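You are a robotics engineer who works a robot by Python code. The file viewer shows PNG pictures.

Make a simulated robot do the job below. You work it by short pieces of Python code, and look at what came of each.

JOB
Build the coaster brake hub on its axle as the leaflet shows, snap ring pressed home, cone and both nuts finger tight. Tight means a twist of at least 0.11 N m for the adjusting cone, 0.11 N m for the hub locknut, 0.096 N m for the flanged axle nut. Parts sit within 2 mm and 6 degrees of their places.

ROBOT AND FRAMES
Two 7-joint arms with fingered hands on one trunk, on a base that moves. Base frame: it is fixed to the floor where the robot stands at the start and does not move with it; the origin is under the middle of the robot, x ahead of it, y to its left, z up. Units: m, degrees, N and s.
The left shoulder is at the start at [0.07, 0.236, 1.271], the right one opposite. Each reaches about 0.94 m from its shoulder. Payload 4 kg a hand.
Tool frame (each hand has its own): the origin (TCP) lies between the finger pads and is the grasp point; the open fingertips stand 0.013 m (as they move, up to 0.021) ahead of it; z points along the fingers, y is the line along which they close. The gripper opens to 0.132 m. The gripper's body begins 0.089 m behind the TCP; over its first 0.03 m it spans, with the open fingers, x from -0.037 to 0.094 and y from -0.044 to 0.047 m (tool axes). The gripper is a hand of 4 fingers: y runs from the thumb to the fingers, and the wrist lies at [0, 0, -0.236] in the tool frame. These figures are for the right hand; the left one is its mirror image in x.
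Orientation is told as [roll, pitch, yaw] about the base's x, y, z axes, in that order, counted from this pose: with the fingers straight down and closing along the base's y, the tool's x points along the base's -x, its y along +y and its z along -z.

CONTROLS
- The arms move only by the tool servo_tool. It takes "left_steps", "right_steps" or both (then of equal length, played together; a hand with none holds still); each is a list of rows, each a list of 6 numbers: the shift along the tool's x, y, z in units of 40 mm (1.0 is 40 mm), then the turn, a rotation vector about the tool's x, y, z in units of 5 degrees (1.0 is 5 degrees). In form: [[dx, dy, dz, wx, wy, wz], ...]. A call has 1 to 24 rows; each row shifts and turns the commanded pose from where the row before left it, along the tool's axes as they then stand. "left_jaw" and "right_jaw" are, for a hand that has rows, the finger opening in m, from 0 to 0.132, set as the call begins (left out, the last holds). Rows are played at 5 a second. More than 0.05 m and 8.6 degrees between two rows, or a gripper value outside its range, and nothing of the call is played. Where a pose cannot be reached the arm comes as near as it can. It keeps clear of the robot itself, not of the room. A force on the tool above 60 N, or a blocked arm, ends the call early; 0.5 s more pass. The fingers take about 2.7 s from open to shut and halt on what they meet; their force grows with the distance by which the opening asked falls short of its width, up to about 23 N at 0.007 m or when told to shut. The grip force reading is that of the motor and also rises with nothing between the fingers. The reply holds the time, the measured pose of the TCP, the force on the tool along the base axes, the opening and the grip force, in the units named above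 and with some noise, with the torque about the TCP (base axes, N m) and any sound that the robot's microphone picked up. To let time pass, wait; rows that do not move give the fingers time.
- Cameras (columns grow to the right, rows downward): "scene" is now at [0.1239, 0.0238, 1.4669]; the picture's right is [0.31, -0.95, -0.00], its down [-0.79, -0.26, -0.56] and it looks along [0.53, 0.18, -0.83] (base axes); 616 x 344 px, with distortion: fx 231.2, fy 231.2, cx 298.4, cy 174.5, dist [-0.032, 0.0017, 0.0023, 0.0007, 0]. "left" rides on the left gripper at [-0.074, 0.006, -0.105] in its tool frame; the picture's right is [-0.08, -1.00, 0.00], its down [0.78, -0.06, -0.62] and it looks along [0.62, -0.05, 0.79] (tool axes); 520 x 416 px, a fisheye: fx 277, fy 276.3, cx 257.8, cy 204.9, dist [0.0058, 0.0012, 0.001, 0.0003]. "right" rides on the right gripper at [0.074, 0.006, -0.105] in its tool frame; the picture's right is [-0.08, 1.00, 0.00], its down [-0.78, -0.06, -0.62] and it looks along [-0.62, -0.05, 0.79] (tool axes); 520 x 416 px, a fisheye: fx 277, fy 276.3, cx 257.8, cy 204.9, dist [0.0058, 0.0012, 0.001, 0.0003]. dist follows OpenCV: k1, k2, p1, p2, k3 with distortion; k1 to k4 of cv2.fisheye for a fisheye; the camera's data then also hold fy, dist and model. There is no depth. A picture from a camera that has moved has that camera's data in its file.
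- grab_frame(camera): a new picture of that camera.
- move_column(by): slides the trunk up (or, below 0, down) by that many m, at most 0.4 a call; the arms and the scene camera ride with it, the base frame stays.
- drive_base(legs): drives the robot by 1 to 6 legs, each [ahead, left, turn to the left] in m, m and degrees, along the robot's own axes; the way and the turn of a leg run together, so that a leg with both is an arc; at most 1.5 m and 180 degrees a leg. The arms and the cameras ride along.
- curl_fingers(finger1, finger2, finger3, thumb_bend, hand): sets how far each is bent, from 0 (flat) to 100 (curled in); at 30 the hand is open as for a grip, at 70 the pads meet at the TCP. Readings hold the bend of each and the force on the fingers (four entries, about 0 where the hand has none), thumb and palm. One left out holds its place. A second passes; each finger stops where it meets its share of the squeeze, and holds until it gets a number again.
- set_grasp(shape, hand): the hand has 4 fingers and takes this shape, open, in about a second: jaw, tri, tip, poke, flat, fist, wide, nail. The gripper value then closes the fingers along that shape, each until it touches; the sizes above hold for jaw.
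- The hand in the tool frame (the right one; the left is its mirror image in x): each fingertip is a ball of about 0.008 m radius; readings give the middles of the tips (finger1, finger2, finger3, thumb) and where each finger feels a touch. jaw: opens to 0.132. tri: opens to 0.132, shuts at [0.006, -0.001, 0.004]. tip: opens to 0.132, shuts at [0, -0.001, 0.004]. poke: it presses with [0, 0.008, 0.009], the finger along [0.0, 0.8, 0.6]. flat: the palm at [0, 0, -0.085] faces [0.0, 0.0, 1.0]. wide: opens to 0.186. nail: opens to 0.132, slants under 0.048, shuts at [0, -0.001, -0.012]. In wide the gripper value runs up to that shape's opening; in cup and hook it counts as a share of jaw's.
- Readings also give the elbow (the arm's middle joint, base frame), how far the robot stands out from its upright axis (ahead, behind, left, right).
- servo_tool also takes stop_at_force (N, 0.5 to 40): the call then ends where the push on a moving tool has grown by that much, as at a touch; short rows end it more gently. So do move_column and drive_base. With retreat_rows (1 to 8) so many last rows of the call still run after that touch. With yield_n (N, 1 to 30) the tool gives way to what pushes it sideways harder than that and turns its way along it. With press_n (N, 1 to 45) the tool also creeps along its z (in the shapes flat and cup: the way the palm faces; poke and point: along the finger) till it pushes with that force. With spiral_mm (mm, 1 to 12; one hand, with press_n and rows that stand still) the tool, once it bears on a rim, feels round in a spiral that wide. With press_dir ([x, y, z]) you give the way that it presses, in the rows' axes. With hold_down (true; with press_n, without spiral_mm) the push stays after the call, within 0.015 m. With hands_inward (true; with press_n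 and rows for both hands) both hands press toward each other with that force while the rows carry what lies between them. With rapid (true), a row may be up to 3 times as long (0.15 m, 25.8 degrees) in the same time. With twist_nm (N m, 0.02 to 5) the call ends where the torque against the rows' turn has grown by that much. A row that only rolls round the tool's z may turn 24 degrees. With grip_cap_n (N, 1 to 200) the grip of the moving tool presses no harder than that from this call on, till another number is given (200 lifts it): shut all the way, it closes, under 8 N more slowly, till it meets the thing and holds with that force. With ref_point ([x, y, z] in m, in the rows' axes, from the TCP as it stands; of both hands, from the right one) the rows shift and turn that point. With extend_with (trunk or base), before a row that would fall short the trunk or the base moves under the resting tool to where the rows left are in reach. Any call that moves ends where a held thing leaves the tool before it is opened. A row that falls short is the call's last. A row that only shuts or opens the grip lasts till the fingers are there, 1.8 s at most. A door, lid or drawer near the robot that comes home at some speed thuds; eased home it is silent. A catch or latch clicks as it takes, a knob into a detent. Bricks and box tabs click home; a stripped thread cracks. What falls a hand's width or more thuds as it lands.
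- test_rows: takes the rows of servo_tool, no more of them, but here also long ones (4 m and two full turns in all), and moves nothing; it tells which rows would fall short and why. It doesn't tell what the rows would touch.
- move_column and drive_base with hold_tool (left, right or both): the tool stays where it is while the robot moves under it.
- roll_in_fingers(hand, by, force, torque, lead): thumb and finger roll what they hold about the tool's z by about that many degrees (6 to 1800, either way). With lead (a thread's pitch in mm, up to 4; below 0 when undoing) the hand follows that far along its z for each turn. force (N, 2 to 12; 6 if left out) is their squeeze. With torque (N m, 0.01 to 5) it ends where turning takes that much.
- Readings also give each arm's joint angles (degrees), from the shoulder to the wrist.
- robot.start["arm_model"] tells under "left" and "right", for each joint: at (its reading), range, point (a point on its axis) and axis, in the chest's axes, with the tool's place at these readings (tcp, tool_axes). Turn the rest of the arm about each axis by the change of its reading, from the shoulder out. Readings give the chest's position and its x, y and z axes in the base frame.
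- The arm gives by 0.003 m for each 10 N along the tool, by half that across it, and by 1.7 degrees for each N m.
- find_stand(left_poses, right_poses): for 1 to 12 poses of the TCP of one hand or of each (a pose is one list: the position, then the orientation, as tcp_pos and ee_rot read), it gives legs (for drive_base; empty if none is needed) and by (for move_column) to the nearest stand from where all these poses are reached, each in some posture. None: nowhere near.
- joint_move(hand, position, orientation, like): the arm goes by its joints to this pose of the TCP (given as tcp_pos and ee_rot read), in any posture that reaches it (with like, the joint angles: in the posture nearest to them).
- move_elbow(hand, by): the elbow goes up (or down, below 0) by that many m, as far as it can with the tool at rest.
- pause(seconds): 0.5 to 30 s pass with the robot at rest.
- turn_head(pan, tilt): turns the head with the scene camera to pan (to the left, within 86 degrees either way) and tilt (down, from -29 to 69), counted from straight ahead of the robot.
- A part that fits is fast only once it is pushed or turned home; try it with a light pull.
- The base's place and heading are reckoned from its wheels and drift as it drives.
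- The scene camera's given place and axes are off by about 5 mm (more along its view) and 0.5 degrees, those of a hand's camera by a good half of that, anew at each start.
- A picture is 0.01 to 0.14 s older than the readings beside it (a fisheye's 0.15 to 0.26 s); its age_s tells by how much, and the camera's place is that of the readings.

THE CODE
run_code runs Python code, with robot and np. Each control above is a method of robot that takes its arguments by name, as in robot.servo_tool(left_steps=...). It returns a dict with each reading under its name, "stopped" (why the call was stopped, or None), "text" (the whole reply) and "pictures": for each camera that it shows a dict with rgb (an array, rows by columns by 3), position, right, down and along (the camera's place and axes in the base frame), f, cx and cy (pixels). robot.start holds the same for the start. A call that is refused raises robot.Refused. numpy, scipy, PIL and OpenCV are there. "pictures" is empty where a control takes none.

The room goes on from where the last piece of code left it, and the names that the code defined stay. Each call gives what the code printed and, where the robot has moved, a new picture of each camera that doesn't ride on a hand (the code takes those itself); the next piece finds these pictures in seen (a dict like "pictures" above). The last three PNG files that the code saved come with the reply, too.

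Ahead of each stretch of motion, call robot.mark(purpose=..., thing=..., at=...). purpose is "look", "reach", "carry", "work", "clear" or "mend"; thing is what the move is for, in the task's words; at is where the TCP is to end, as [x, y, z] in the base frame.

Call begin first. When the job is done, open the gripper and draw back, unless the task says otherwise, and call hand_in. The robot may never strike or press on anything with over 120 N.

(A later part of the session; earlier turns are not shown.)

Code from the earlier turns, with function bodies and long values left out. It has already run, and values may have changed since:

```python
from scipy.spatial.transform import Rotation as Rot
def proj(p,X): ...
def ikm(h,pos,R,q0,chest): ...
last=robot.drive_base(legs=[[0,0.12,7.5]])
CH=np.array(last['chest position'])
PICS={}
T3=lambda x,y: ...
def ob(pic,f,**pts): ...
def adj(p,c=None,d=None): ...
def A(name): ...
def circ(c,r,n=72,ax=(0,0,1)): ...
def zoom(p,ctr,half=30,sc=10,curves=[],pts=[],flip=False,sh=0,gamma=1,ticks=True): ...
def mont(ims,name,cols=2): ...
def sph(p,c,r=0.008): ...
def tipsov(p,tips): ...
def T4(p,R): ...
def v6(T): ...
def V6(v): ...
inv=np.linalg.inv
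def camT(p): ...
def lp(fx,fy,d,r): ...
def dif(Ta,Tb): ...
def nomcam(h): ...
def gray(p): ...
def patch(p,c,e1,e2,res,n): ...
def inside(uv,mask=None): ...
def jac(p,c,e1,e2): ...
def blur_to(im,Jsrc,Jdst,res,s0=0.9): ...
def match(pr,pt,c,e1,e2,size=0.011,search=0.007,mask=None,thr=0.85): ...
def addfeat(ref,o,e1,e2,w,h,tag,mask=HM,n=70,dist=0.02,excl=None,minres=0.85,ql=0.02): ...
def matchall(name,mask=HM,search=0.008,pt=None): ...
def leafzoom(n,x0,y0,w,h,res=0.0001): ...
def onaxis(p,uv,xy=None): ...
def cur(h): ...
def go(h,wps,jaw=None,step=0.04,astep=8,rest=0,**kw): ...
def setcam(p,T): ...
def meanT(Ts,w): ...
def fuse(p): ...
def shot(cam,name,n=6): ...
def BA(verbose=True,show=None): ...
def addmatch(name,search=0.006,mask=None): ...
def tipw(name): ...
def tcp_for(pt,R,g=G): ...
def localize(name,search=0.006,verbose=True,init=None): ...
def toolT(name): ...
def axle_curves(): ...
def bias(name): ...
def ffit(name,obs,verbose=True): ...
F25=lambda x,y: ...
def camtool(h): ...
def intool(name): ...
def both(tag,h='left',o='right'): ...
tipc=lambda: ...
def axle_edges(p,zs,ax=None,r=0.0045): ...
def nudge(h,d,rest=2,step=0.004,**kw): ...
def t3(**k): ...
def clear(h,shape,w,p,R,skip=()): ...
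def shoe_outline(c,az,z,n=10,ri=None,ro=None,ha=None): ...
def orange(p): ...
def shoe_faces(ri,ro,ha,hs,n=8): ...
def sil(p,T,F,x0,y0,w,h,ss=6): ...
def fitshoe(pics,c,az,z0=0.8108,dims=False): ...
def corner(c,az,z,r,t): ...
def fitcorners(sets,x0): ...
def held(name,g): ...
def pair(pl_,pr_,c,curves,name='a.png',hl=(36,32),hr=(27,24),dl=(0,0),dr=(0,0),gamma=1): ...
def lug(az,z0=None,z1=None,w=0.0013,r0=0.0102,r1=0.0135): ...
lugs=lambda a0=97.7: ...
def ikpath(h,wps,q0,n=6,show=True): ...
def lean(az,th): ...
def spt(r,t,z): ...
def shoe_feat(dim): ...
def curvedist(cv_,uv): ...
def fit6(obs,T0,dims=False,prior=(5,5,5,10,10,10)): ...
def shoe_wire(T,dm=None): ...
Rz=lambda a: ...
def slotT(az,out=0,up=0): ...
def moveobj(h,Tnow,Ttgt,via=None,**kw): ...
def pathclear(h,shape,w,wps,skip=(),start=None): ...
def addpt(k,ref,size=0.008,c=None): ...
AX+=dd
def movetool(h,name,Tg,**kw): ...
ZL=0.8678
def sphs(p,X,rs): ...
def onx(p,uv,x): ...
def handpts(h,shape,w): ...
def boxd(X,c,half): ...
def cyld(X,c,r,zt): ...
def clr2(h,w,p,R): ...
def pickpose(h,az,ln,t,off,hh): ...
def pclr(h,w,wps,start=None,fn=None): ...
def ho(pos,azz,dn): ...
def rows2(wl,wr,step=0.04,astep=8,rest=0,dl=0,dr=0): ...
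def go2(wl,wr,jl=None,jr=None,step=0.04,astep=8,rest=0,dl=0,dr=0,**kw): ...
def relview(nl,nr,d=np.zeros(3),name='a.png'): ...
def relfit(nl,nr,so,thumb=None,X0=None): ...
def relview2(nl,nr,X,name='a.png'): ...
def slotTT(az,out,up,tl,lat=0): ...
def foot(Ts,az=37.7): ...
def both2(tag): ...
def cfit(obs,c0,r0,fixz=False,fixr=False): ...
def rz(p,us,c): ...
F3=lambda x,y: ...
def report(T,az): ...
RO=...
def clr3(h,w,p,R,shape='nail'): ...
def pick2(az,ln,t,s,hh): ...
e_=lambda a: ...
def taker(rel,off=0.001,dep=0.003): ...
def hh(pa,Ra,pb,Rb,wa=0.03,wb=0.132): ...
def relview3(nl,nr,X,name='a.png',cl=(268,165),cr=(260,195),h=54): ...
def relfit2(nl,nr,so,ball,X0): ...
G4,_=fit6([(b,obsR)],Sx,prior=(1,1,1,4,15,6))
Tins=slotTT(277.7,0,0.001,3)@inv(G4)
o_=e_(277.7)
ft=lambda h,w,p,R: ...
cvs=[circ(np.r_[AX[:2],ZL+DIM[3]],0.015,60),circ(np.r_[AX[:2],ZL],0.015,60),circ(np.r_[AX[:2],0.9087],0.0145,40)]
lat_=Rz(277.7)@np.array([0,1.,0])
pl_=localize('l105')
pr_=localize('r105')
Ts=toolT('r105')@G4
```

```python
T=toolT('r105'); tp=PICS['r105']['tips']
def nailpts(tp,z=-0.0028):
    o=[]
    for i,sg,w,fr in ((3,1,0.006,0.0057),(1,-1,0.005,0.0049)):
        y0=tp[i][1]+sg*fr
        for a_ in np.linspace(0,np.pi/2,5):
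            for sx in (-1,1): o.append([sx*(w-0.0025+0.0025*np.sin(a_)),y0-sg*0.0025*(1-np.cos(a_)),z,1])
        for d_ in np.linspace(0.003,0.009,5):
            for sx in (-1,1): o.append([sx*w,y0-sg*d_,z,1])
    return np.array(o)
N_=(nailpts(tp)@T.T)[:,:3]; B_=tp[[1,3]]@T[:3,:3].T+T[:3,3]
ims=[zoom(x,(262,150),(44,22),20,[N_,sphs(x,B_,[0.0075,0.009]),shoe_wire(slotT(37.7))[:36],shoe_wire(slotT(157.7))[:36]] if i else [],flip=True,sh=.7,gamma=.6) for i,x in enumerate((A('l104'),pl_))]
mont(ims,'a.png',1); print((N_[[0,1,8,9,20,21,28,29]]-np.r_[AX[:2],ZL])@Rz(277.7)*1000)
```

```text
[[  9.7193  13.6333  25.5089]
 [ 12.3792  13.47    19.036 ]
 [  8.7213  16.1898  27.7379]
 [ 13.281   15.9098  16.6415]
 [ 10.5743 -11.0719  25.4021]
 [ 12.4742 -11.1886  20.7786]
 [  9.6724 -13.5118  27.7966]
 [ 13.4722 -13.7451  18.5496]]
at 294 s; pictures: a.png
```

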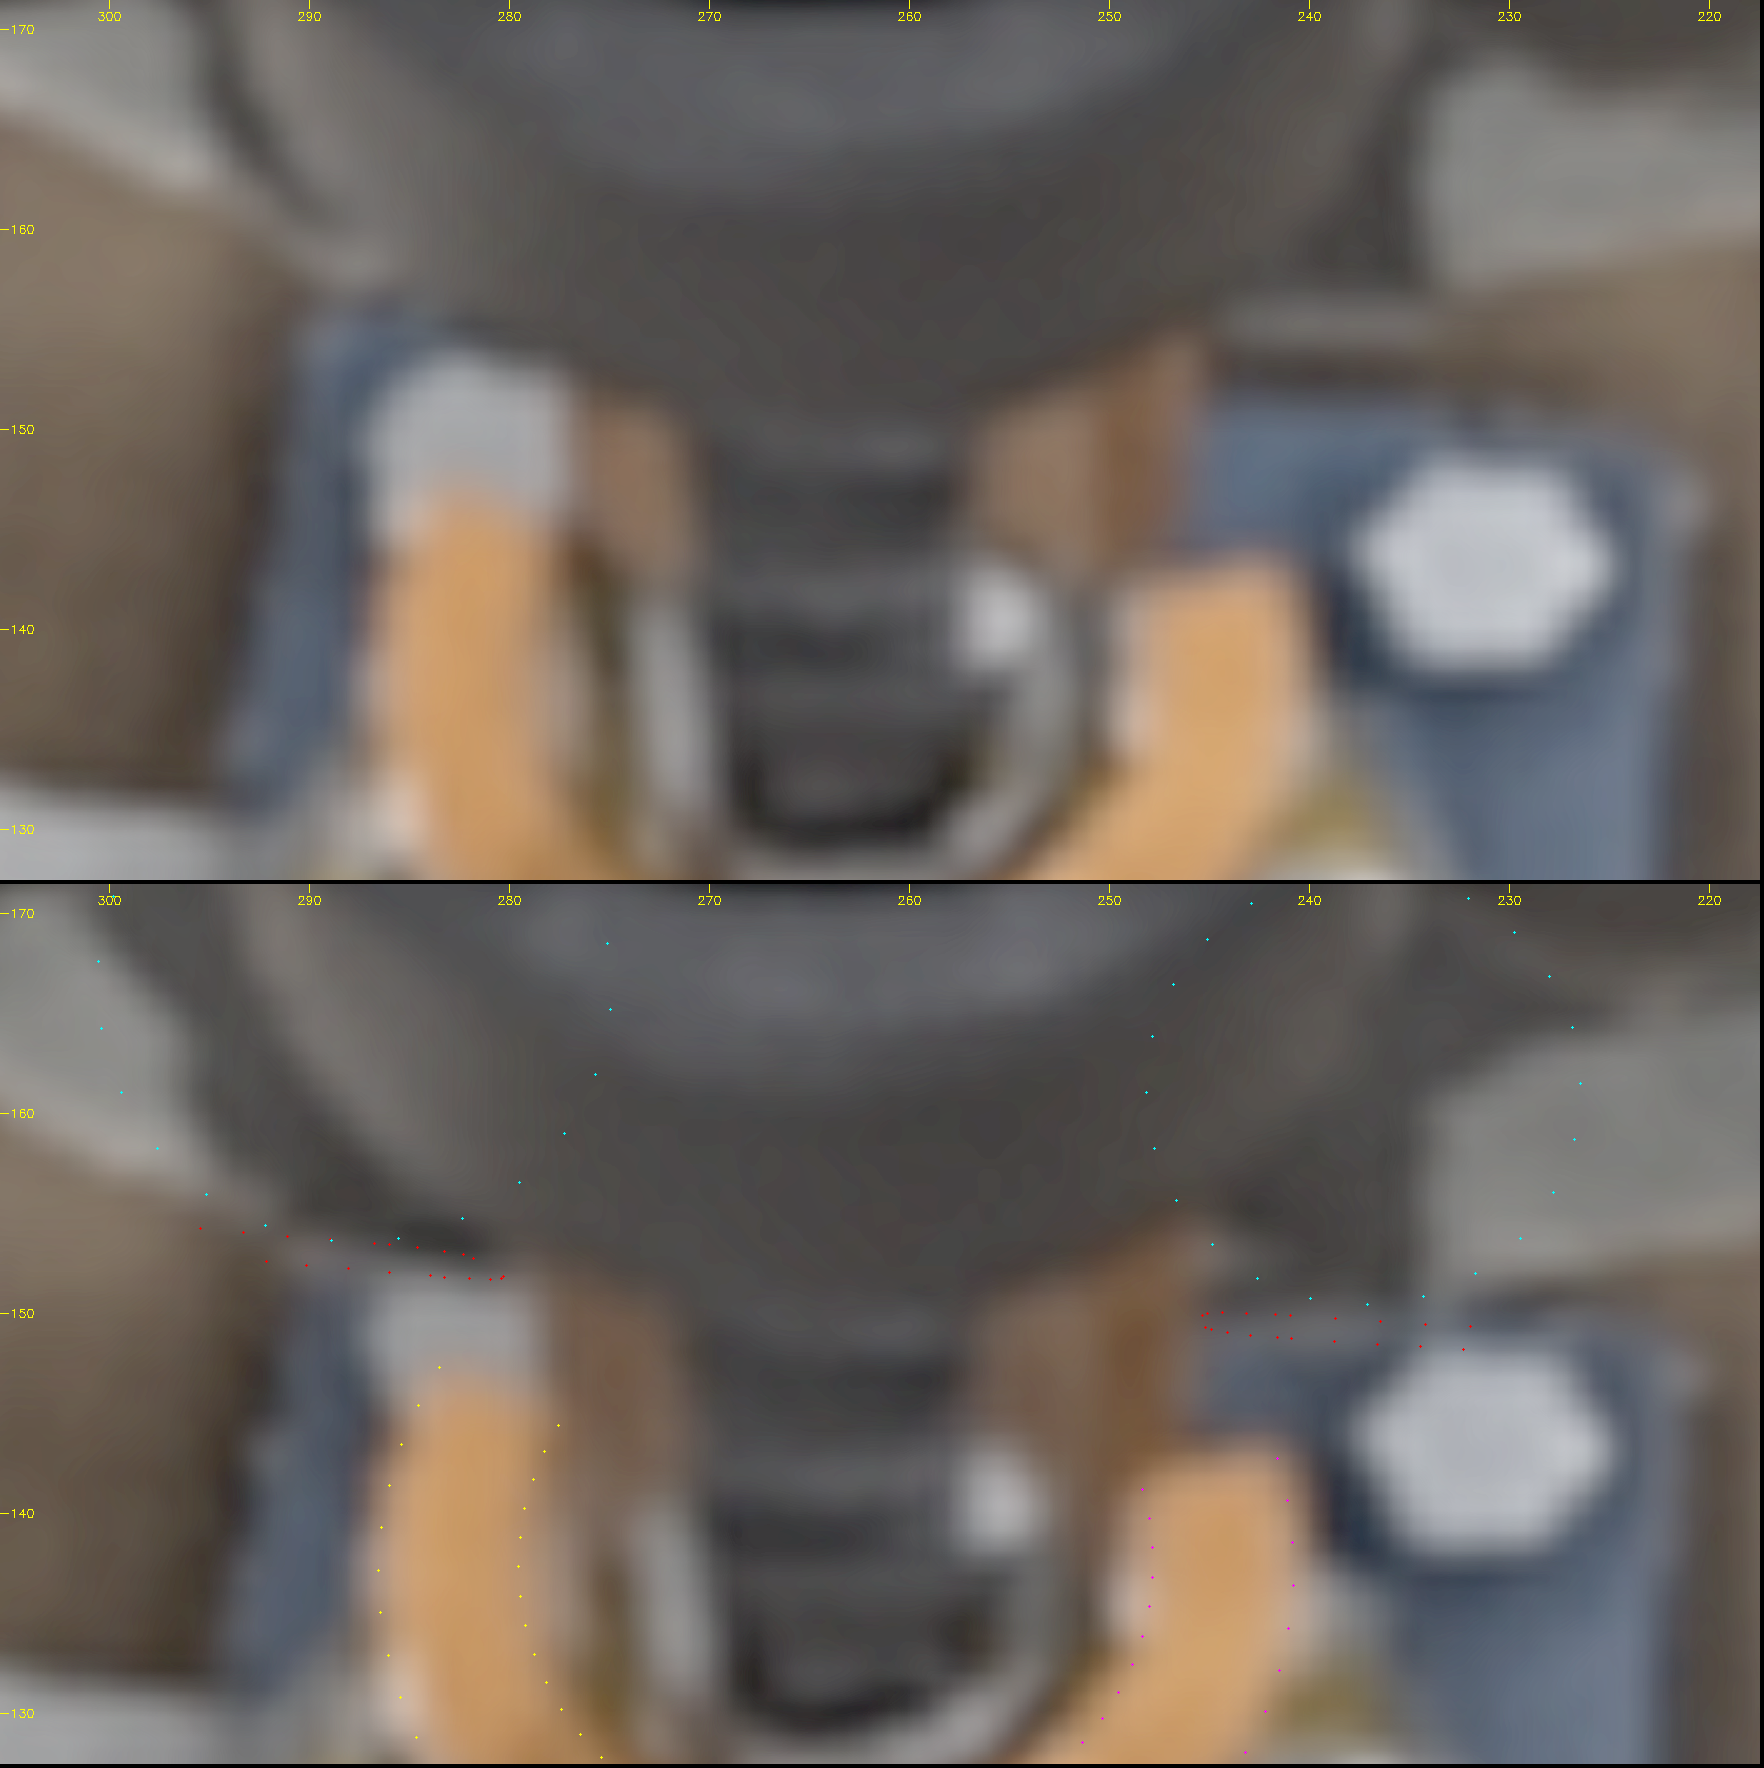

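```python
nudge('right',-o_*0.0012+[0,0,-0.0014],rest=2,step=0.0007); print(last.get('right_touch'),last['right_opening'])
shot('left','l106'); shot('right','r106'); pl_=localize('l106'); pr_=localize('r106')
Ts=toolT('r106')@G4; print(foot(Ts,277.7))
pair(pl_,pr_,np.r_[AX[:2]+o_[:2]*0.008,0.885],[shoe_wire(Ts)],hl=(31,31),hr=(48,48),gamma=.6)
```

```text
t=295.3 right pos=[0.5222, 0.1839, 0.8878] rot=[5.4, -67.6, 93.8] F=[1.0, 0.0, 0.2] M=[-0.01, 0.01, 0.01] open=0.0153 grip=3.1 ff=[0.1, 2.4, 0.1, 0.0, 2.3, 0.0] || right joints allow a turn about the tool's z of: [240.0, -160.0]
   read-cmd [ 0.8 -0.9 -2.7 -0.2  0.1  0.2]
[None, [0.0009, 0.0092, -0.0038], None, [-0.0009, -0.0152, -0.0031]] 0.0153
l106 22 [ 0.79  0.17 -0.15 -0.07  0.06  0.03] +- [0.15 0.2  0.2  0.06 0.07 0.05] med 0.09
r106 21 [-0.57  0.17 -1.57 -0.08 -0.1   0.1 ] +- [0.21 0.23 0.23 0.05 0.06 0.06] med 0.08
[ 0.1 -0.2  0.2 -0.1  3.2  0.1]
at 295 s; pictures: scene, a.png
```

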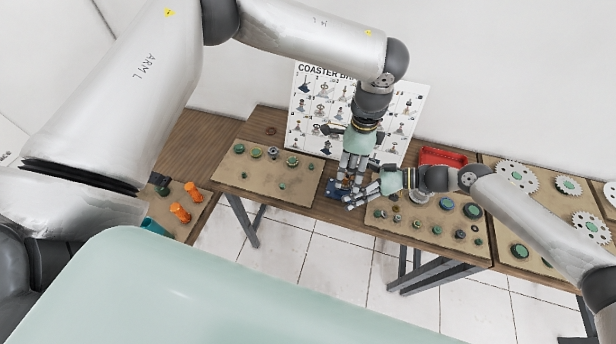

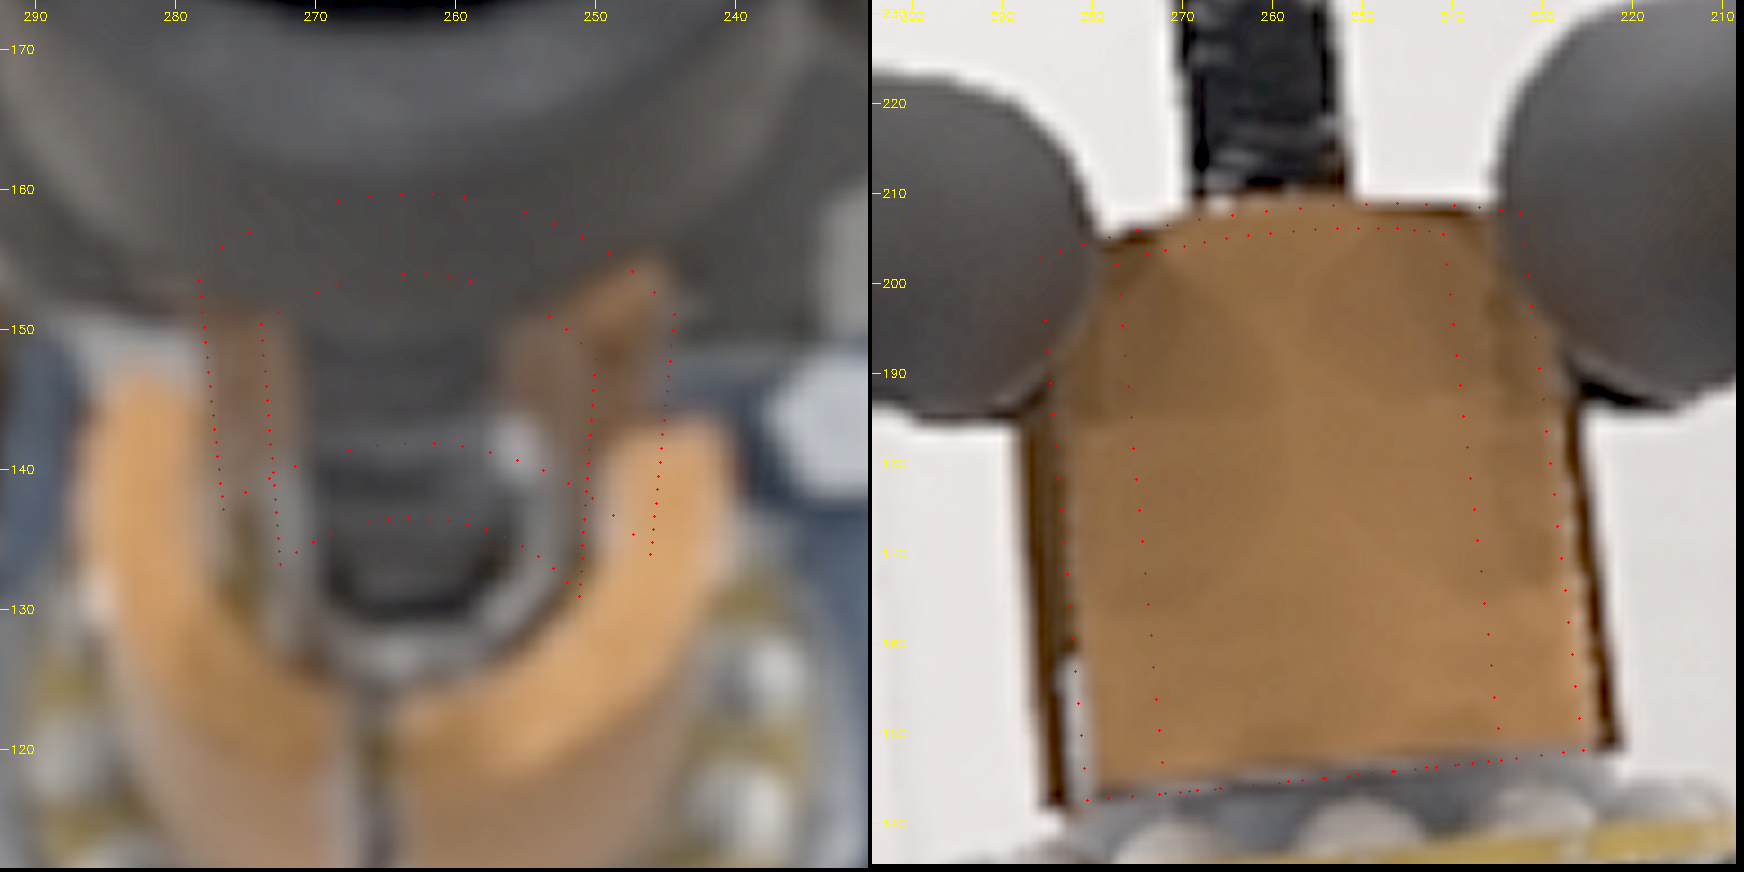

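```python
nudge('right',-o_*0.001,rest=2,step=0.0005); print(last.get('right_touch'),last['right_opening'])
shot('left','l107'); shot('right','r107'); pl_=localize('l107'); pr_=localize('r107')
Ts=toolT('r107')@G4; print(foot(Ts,277.7))
pair(pl_,pr_,np.r_[AX[:2]+o_[:2]*0.008,0.885],[shoe_wire(slotT(277.7))],hl=(31,31),hr=(48,48),gamma=.6)
```

```text
t=296.3 right pos=[0.5211, 0.1859, 0.8877] rot=[5.4, -67.6, 93.8] F=[-0.1, 0.6, -0.1] M=[0.03, 0.0, 0.0] open=0.0152 grip=3.3 ff=[0.0, 3.0, 0.0, 0.1, 2.7, 0.1] || right joints allow a turn about the tool's z of: [240.0, -160.0]
   read-cmd [-0.1  0.1 -2.8 -0.2  0.1  0.2]
[None, [0.0008, 0.0089, -0.0053], None, [-0.0024, -0.0151, -0.0022]] 0.0152
l107 22 [ 0.79  0.1  -0.22 -0.05  0.04  0.05] +- [0.15 0.2  0.21 0.06 0.07 0.05] med 0.11
r107 20 [-0.55  0.58 -2.16 -0.1  -0.05  0.1 ] +- [0.21 0.26 0.26 0.06 0.06 0.07] med 0.11
[-1.9 -0.5 -0.2 -0.1  3.2  0.1]
at 296 s; pictures: scene, a.png
```

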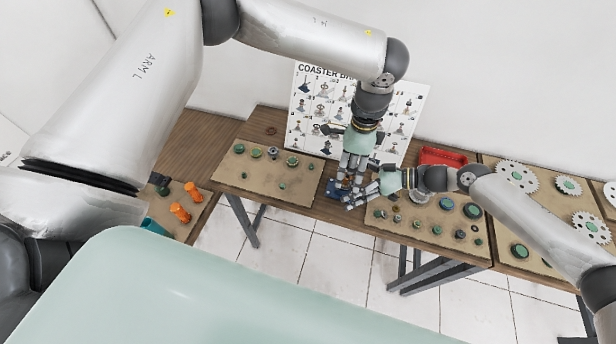

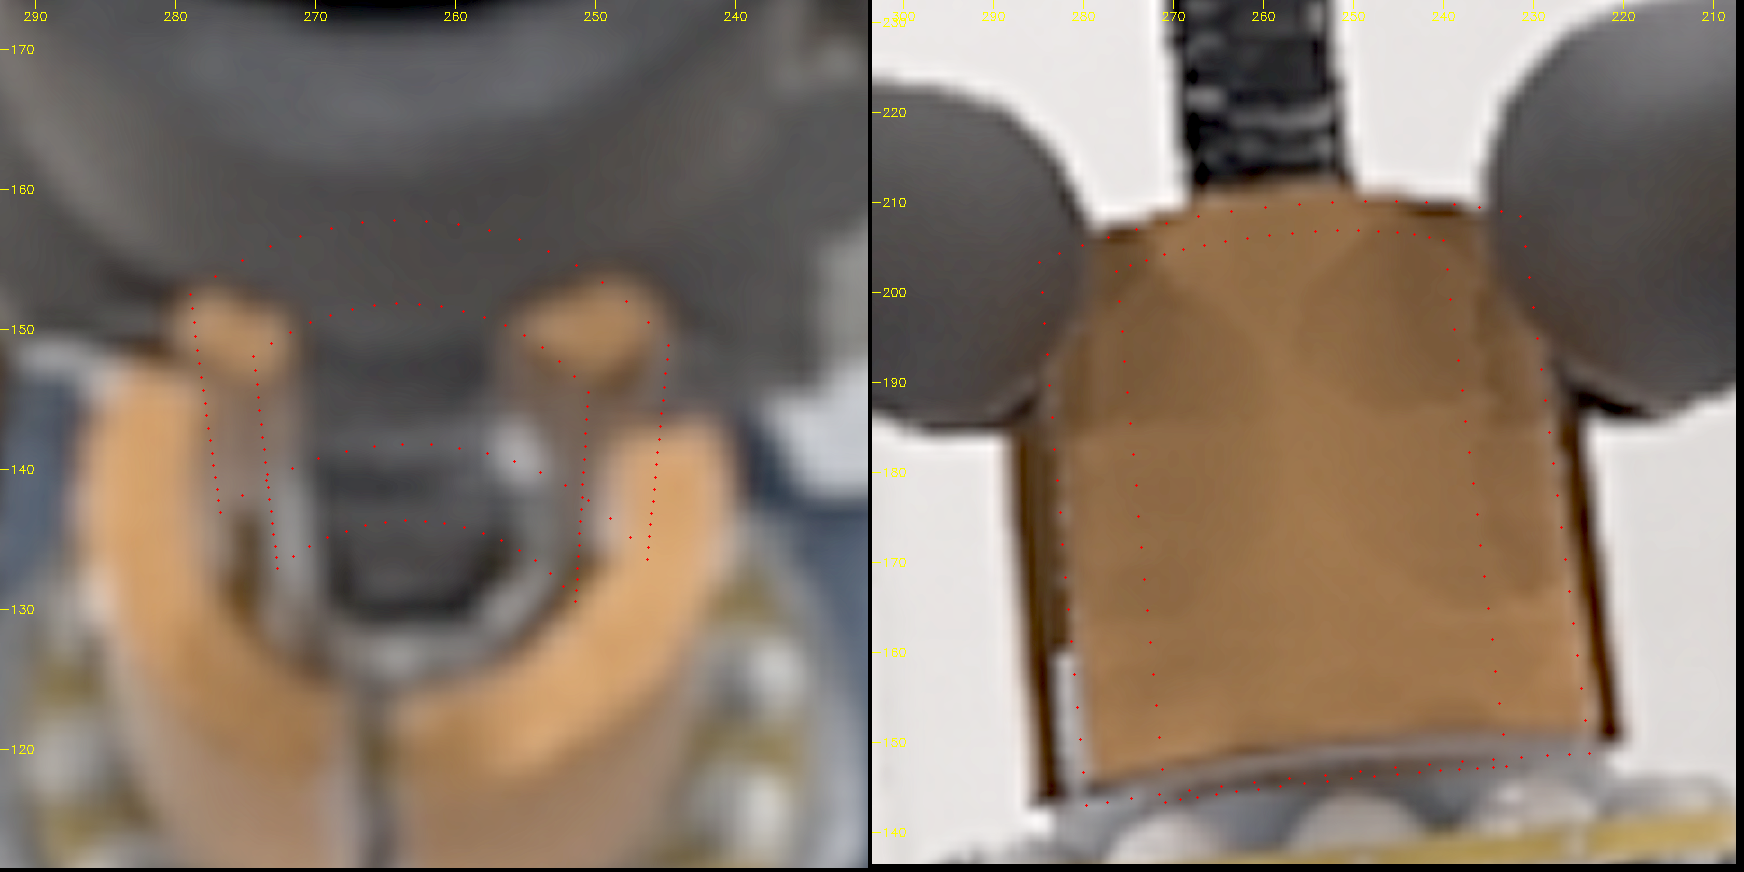

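```python
def cambox(h):
    X_=camtool(h); g=np.array([[x,y,z,1] for x in (-.013,0,.013) for y in (-.013,0,.013) for z in (0.002,-.01,-.022)]); return (g@X_.T)[:,:3]
print(cambox('right').max(0),cambox('right').min(0))
T=toolT('r107'); pv=held('r107',[0,-0.003,-0.003]); print((pv-np.r_[AX[:2],ZL])@Rz(277.7))
for rot in (8,10,12):
  for yw in (0,-4):
    D=Rz(yw)@Rot.from_rotvec(np.radians(rot)*lat_).as_matrix(); R=D@T[:3,:3]; p=pv+D@(T[:3,3]-pv)+[0,0,0.001]+o_*0.001
    B=cambox('right')@R.T+p
    print(rot,yw,'cam: sprocket',(cyld(B,RO['sprocket'],0.037,0.8295).min()*1000).round(1),'lowest',B[:,2].min().round(4),{k:v for k,v in clr3('right',0.015,p,R).items() if v<25 and k not in('sprocket','mat')},hh(*cur('left'),p,R,0.026,0.015))
    q,e=ikm('right',p,R,last['right_joint angles'],CH); print('    ',q.round(),round(e,2))
```

```text
[ 0.0939  0.018  -0.0889] [ 0.0568 -0.0106 -0.1239]
[0.009  0.0006 0.0206]
8 0 cam: sprocket 1.5 lowest 0.8242 {'axle': -1.0, 'shell': 15.2, 'pegS': 18.4, 'swash': 12.9, 'nut': 15.3} 32.8
     [ 52.  41. -78.  82. -29.  39. -50.] 0.0
8 -4 cam: sprocket 10.2 lowest 0.8242 {'axle': -0.6, 'shell': 19.8, 'pegS': 11.0, 'swash': 5.8, 'nut': 14.7, 'fnut': 22.4} 34.2
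     [ 48.  43. -74.  86. -28.  34. -49.] 0.0
10 0 cam: sprocket 1.5 lowest 0.8198 {'axle': -1.0, 'shell': 8.6, 'pegS': 16.3, 'swash': 10.9, 'nut': 13.2} 32.8
     [ 52.  41. -80.  81. -26.  42. -49.] 0.0
10 -4 cam: sprocket 9.5 lowest 0.8198 {'axle': -0.6, 'shell': 13.6, 'pegS': 8.5, 'swash': 3.5, 'nut': 12.6, 'fnut': 23.0} 34.5
     [ 48.  43. -76.  85. -25.  37. -48.] 0.0
12 0 cam: sprocket 0.3 lowest 0.8156 {'axle': -1.0, 'shell': 2.0, 'pegS': 14.6, 'swash': 9.5, 'nut': 11.9} 33.0
     [ 50.  40. -78.  80. -27.  43. -51.] 0.0
12 -4 cam: sprocket 9.1 lowest 0.8156 {'axle': -0.6, 'shell': 7.6, 'pegS': 6.5, 'swash': 1.8, 'nut': 11.2, 'fnut': 24.2} 34.5
     [ 46.  42. -74.  84. -25.  38. -50.] 0.0
at 296 s; pictures: none, as the robot has not moved
```

```python
a,b=both2('108')
Ts=toolT('r108')@G4
print(foot(Ts,277.7))
c=np.r_[AX[:2],0.882]+o_*0.012
cur_=[shoe_wire(slotT(277.7)),shoe_wire(Ts)]
mont([zoom(a,proj(a,c),(50,50),9,[],flip=True,sh=0.7,gamma=0.7),zoom(b,proj(b,c),(70,70),6,[],flip=True,sh=0.7,gamma=0.7)],'a.png')
mont([zoom(a,proj(a,c),(50,50),9,cur_,flip=True,sh=0.7,gamma=0.7),zoom(b,proj(b,c),(70,70),6,cur_,flip=True,sh=0.7,gamma=0.7)],'b.png')
s=shot('scene','s108'); mont([zoom(s,proj(s,c),(50,40),10,[],sh=0.7),],'c.png',1)
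```

```text
l108 22 [ 0.79  0.1  -0.22 -0.06  0.04  0.05] +- [0.15 0.2  0.21 0.06 0.07 0.05] med 0.12
r108 20 [-0.56  0.57 -2.17 -0.1  -0.05  0.1 ] +- [0.21 0.26 0.26 0.06 0.06 0.07] med 0.11
[-1.9 -0.5 -0.2 -0.1  3.2  0.1]
at 296 s; pictures: a.png, b.png, c.png
```

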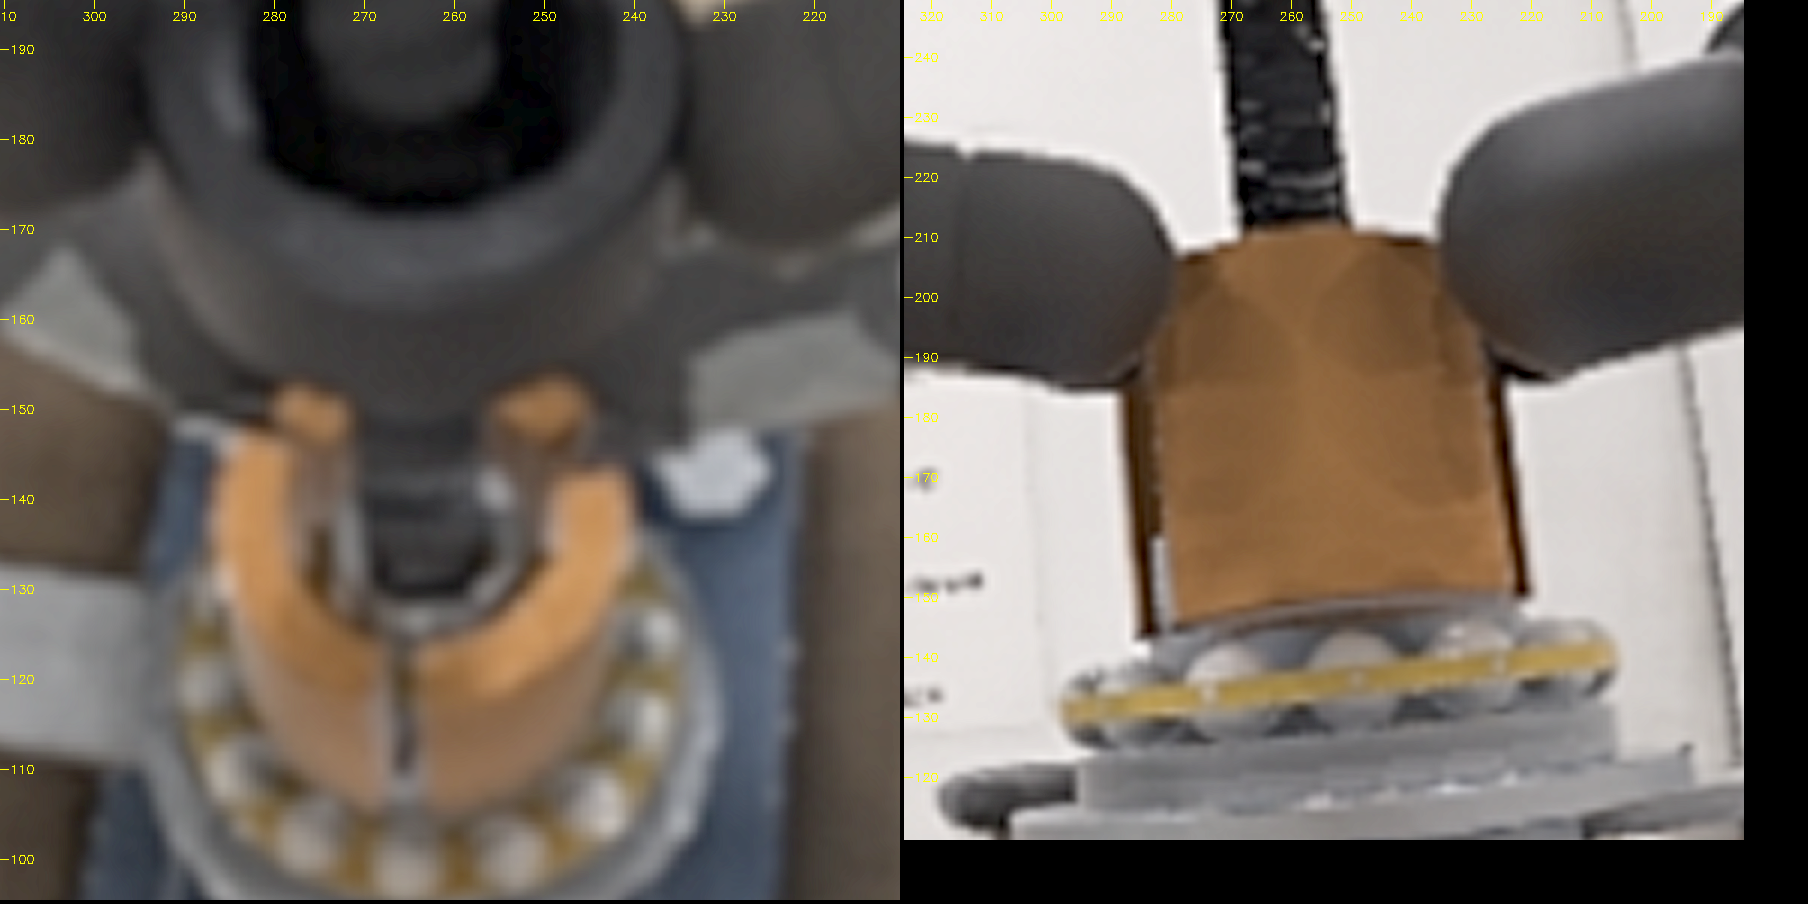

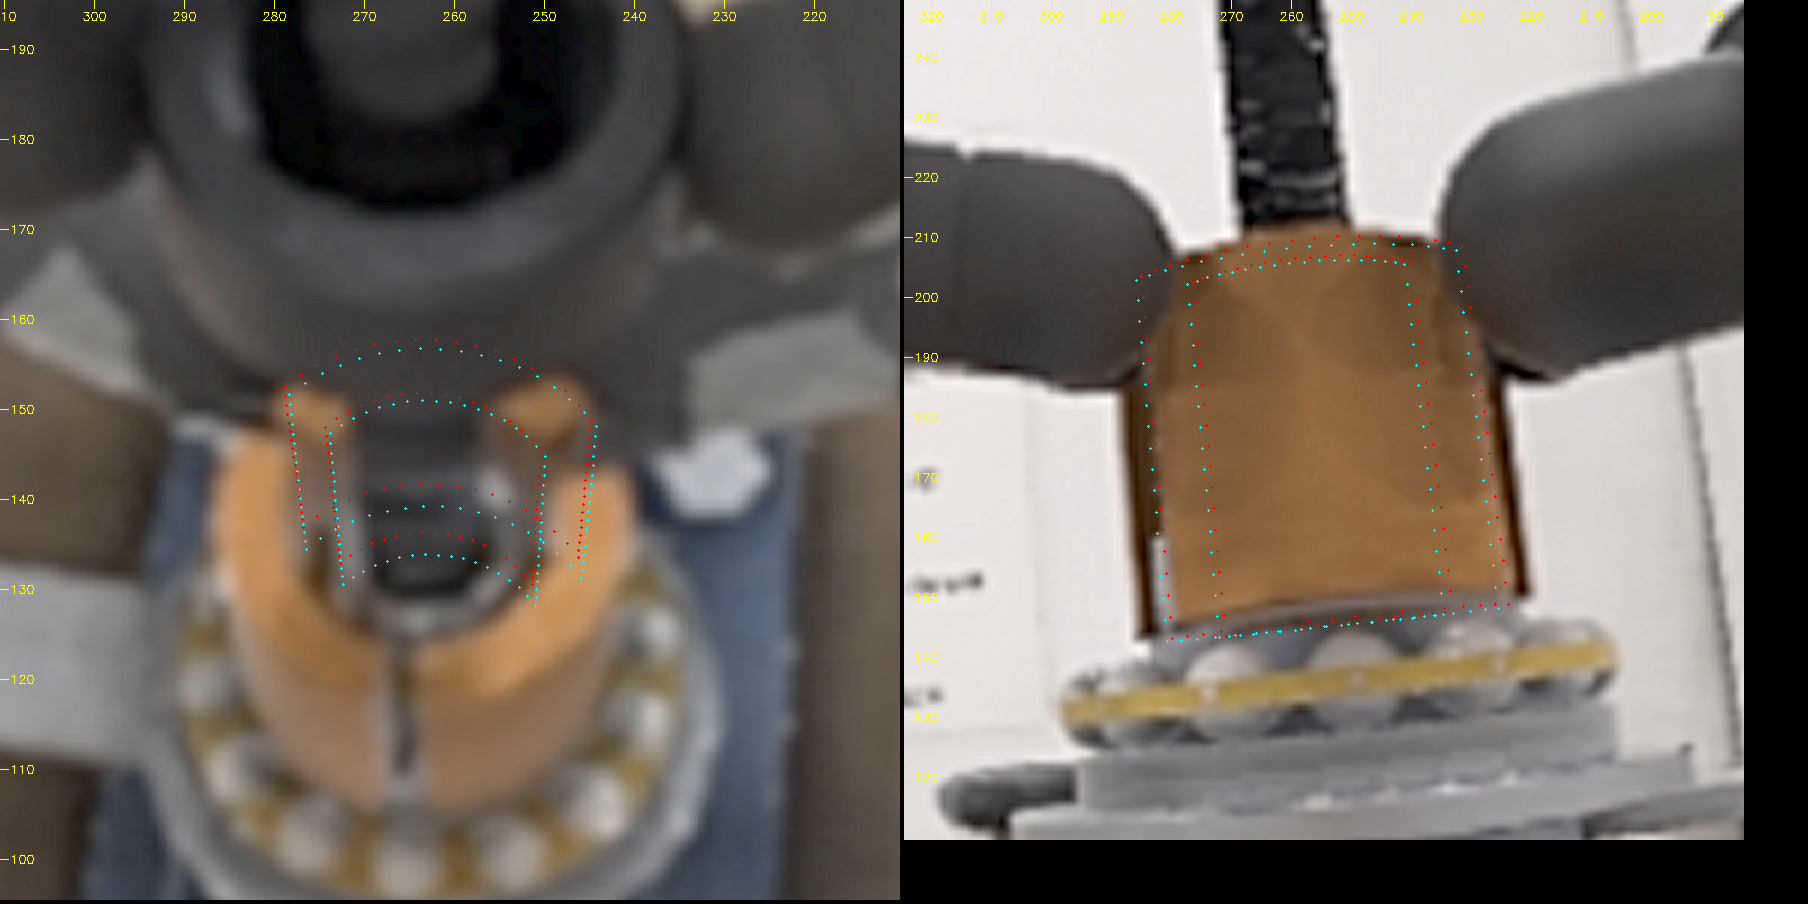

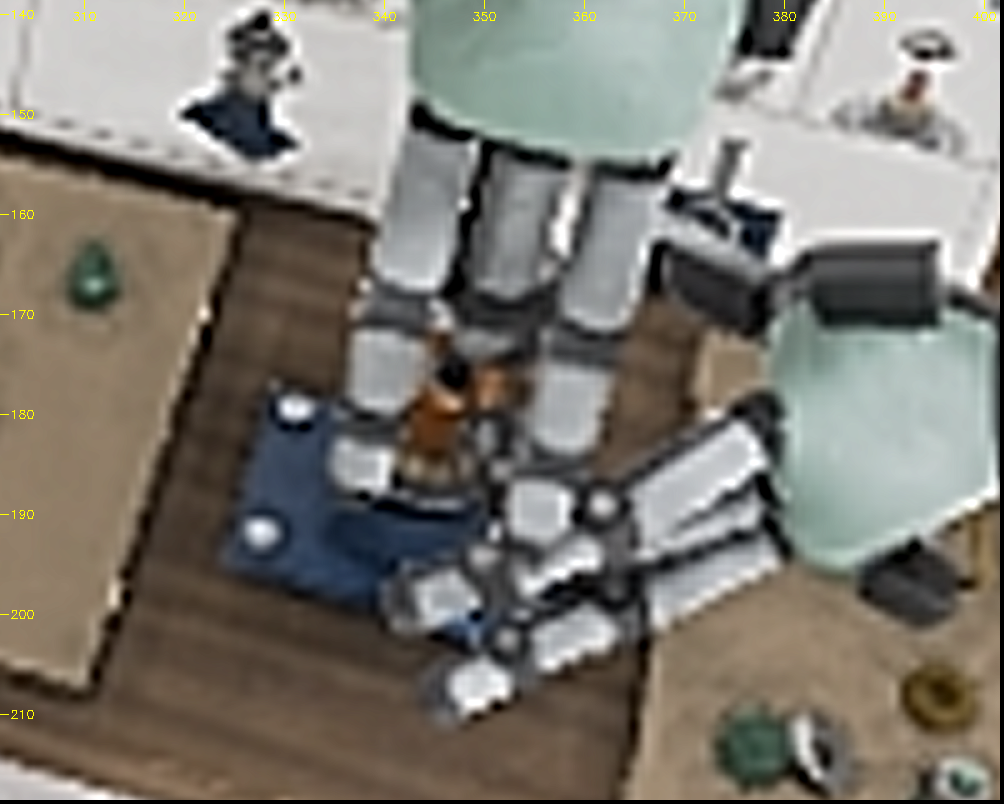

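```python
pv=held('r108',[0,-0.003,-0.003]); C=T4(*cur('right')); pvc=C[:3,:3]@[0,-0.003,-0.003]+C[:3,3]
def swing(rot,yw,d):
    D=Rz(yw)@Rot.from_rotvec(np.radians(rot)*lat_).as_matrix()
    return pvc+np.array(d)+D@(C[:3,3]-pvc), D@C[:3,:3]
d1=o_*0.001+[0,0,0.0012]
w1=swing(1,-0.3,d1); w2=swing(9,-3,d1)
bs=bias('r108'); print(bs*1000)
print(clr3('right',0.023,w2[0]+bs,w2[1]))
# check direction: the foot must go inward
D=w2[1]@C[:3,:3].T; print('foot moves out by',((D@np.array([0,0,-0.021]))@o_)*1000)
robot.mark(purpose='mend',thing='third brake shoe',at=[float(v) for v in w2[0]])
r=go('right',[(w1[0],w1[1],0.002),(w2[0],w2[1],0.002)],astep=2,rest=2)
a,b=both2('109')
mont([zoom(a,proj(a,c),(50,50),9,[shoe_wire(slotT(277.7))],flip=True,sh=0.7,gamma=0.7),zoom(b,proj(b,c),(55,55),8,[shoe_wire(slotT(277.7))],flip=True,sh=0.7,gamma=0.7)],'b.png')
print(b['position'],held('r109',[0,-0.003,-0.003])-pv)
```

```text
[-0.6226  0.6106 -3.1426]
{'leaf': 95.0, 'arm': 30.3, 'mat': 8.7, 'plate': 56.7, 'block': 32.1, 'axle': 2.0, 'sprocket': -0.2, 'shell': 15.0, 'pegS': 11.1, 'swash': 5.9, 'nut': 13.4, 'fnut': 23.8, 'sret': 69.1, 'pegE': 84.5}
foot moves out by -3.280621617896858
t=298.1 right pos=[0.5206, 0.1853, 0.8904] rot=[6.9, -76.6, 89.4] F=[-0.3, 0.2, -0.5] M=[0.0, -0.01, -0.01] open=0.0151 grip=3.0 ff=[0.1, 3.3, 0.0, 0.0, 3.2, 0.1] || right joints allow a turn about the tool's z of: [250.0, -160.0]
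   read-cmd [-0.9  0.2 -1.8 -0.2 -0.2  0.2]
l109 22 [ 0.85  0.12 -0.08 -0.06  0.1   0.04] +- [0.15 0.2  0.22 0.06 0.08 0.05] med 0.10
r109 19 [ 0.17 -0.33 -1.8  -0.21 -0.3  -0.03] +- [0.2  0.26 0.25 0.05 0.06 0.07] med 0.07
[0.5289 0.0728 0.8451] [ 0.0008 -0.0022  0.0017]
at 298 s; pictures: scene, b.png
```

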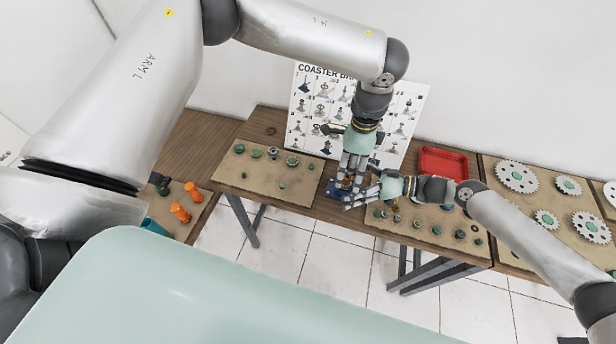

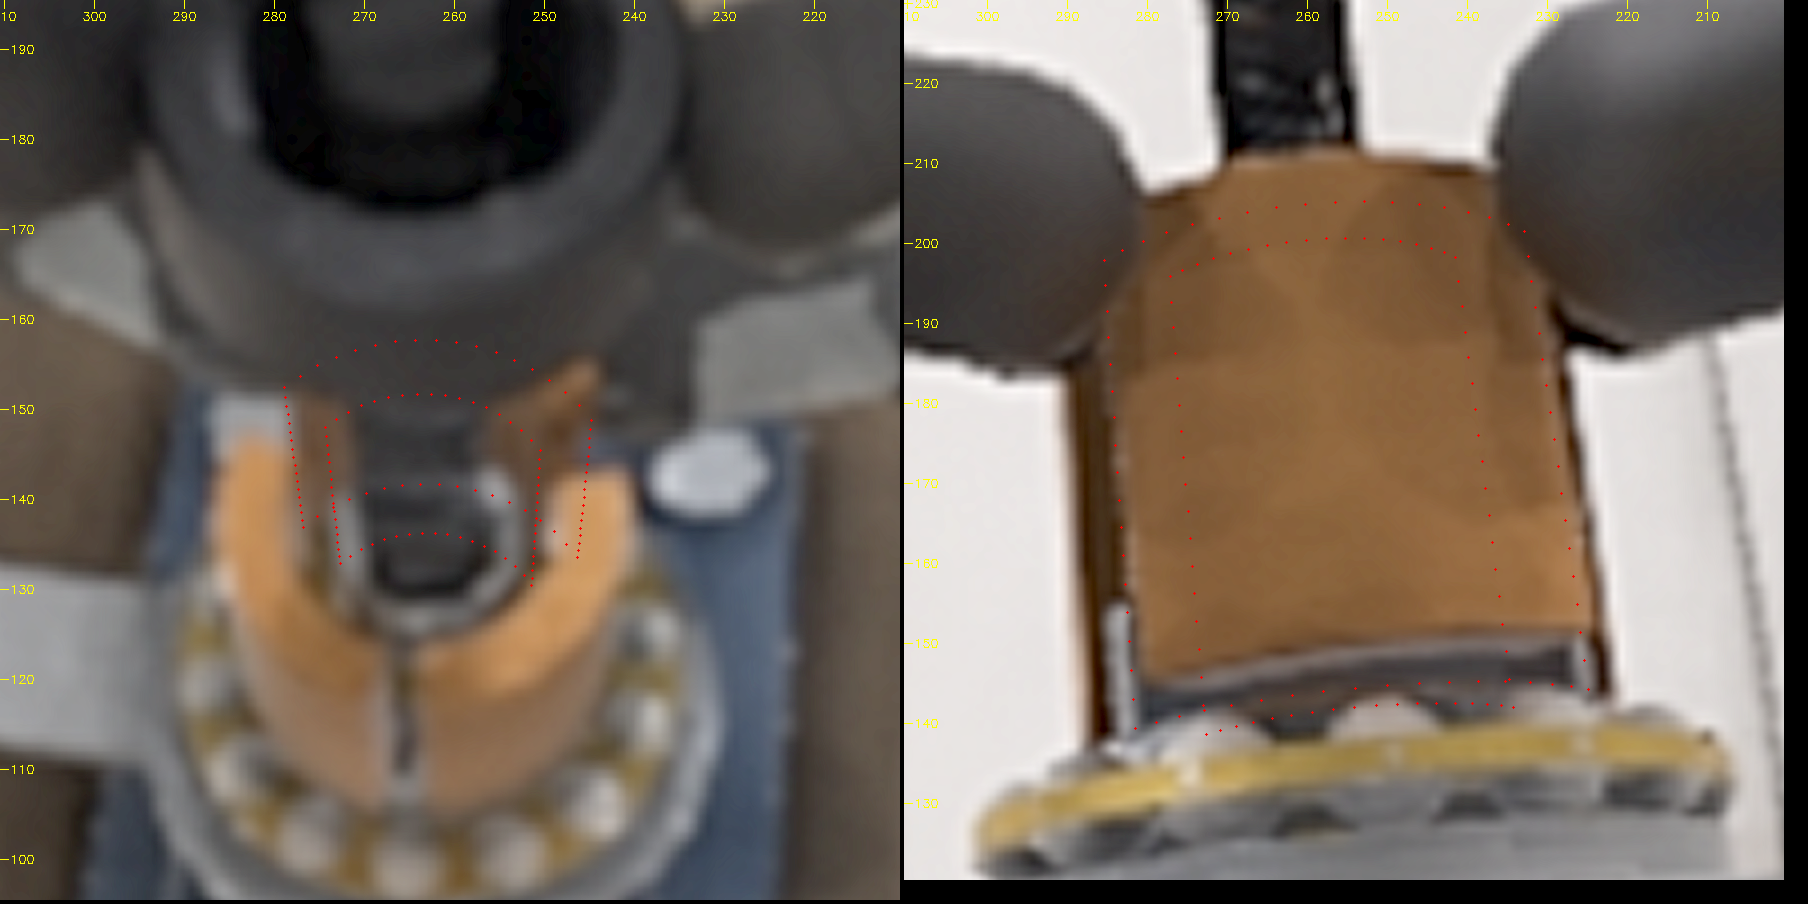

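```python
d2=d1-o_*0.0013+np.array([0,0,-0.0008])-lat_*0.0003
w3=swing(8.3,-3,d2); bs=bias('r109'); print(bs*1000,clr3('right',0.023,w3[0]+bs,w3[1]))
robot.mark(purpose='mend',thing='third brake shoe',at=[float(v) for v in w3[0]])
r=go('right',[(w3[0],w3[1],0.001)],astep=2,rest=2)
a,b=both2('110')
mont([zoom(a,proj(a,c),(50,50),9,[shoe_wire(slotT(277.7))],flip=True,sh=0.7,gamma=0.7),zoom(b,proj(b,c),(55,55),8,[shoe_wire(slotT(277.7))],flip=True,sh=0.7,gamma=0.7)],'b.png')
dd=held('r110',[0,-0.003,-0.003])-pv; print(b['position'],dd@o_*1000,dd@lat_*1000,dd[2]*1000, dif(toolT('r110'),toolT('r108')))
s=shot('scene','s110'); mont([zoom(s,proj(s,b['position']),(50,40),10,[circ((0.5848,0.0658,0.829),0.0365)],sh=0.7),],'c.png',1)
```

```text
[ 0.0951 -0.5828 -2.7023] {'leaf': 94.8, 'arm': 30.0, 'mat': 9.9, 'plate': 57.6, 'block': 31.8, 'axle': 2.2, 'sprocket': 0.1, 'shell': 16.8, 'pegS': 12.0, 'swash': 6.7, 'nut': 14.0, 'fnut': 23.8, 'sret': 71.2, 'pegE': 87.0}
t=299.1 right pos=[0.521, 0.1857, 0.8889] rot=[6.4, -76.2, 89.9] F=[0.6, -0.1, 0.4] M=[-0.02, -0.01, -0.01] open=0.0151 grip=3.4 ff=[0.0, 3.3, 0.0, 0.0, 3.2, 0.0] || right joints allow a turn about the tool's z of: [250.0, -160.0]
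   read-cmd [-0.  -0.6 -2.4  0.1 -0.2  0.2]
l110 22 [ 0.76  0.   -0.24 -0.03  0.04  0.06] +- [0.16 0.2  0.23 0.06 0.08 0.05] med 0.10
r110 19 [-0.93 -0.17 -1.93 -0.03 -0.3   0.01] +- [0.21 0.26 0.25 0.06 0.06 0.07] med 0.11
[0.5277 0.0737 0.8448] 0.8354168181613466 -0.5903500519946722 0.5545735676222296 [-0.3513 -0.6034  0.9447  8.4607  0.5159 -3.044 ]
at 299 s; pictures: scene, b.png, c.png
```

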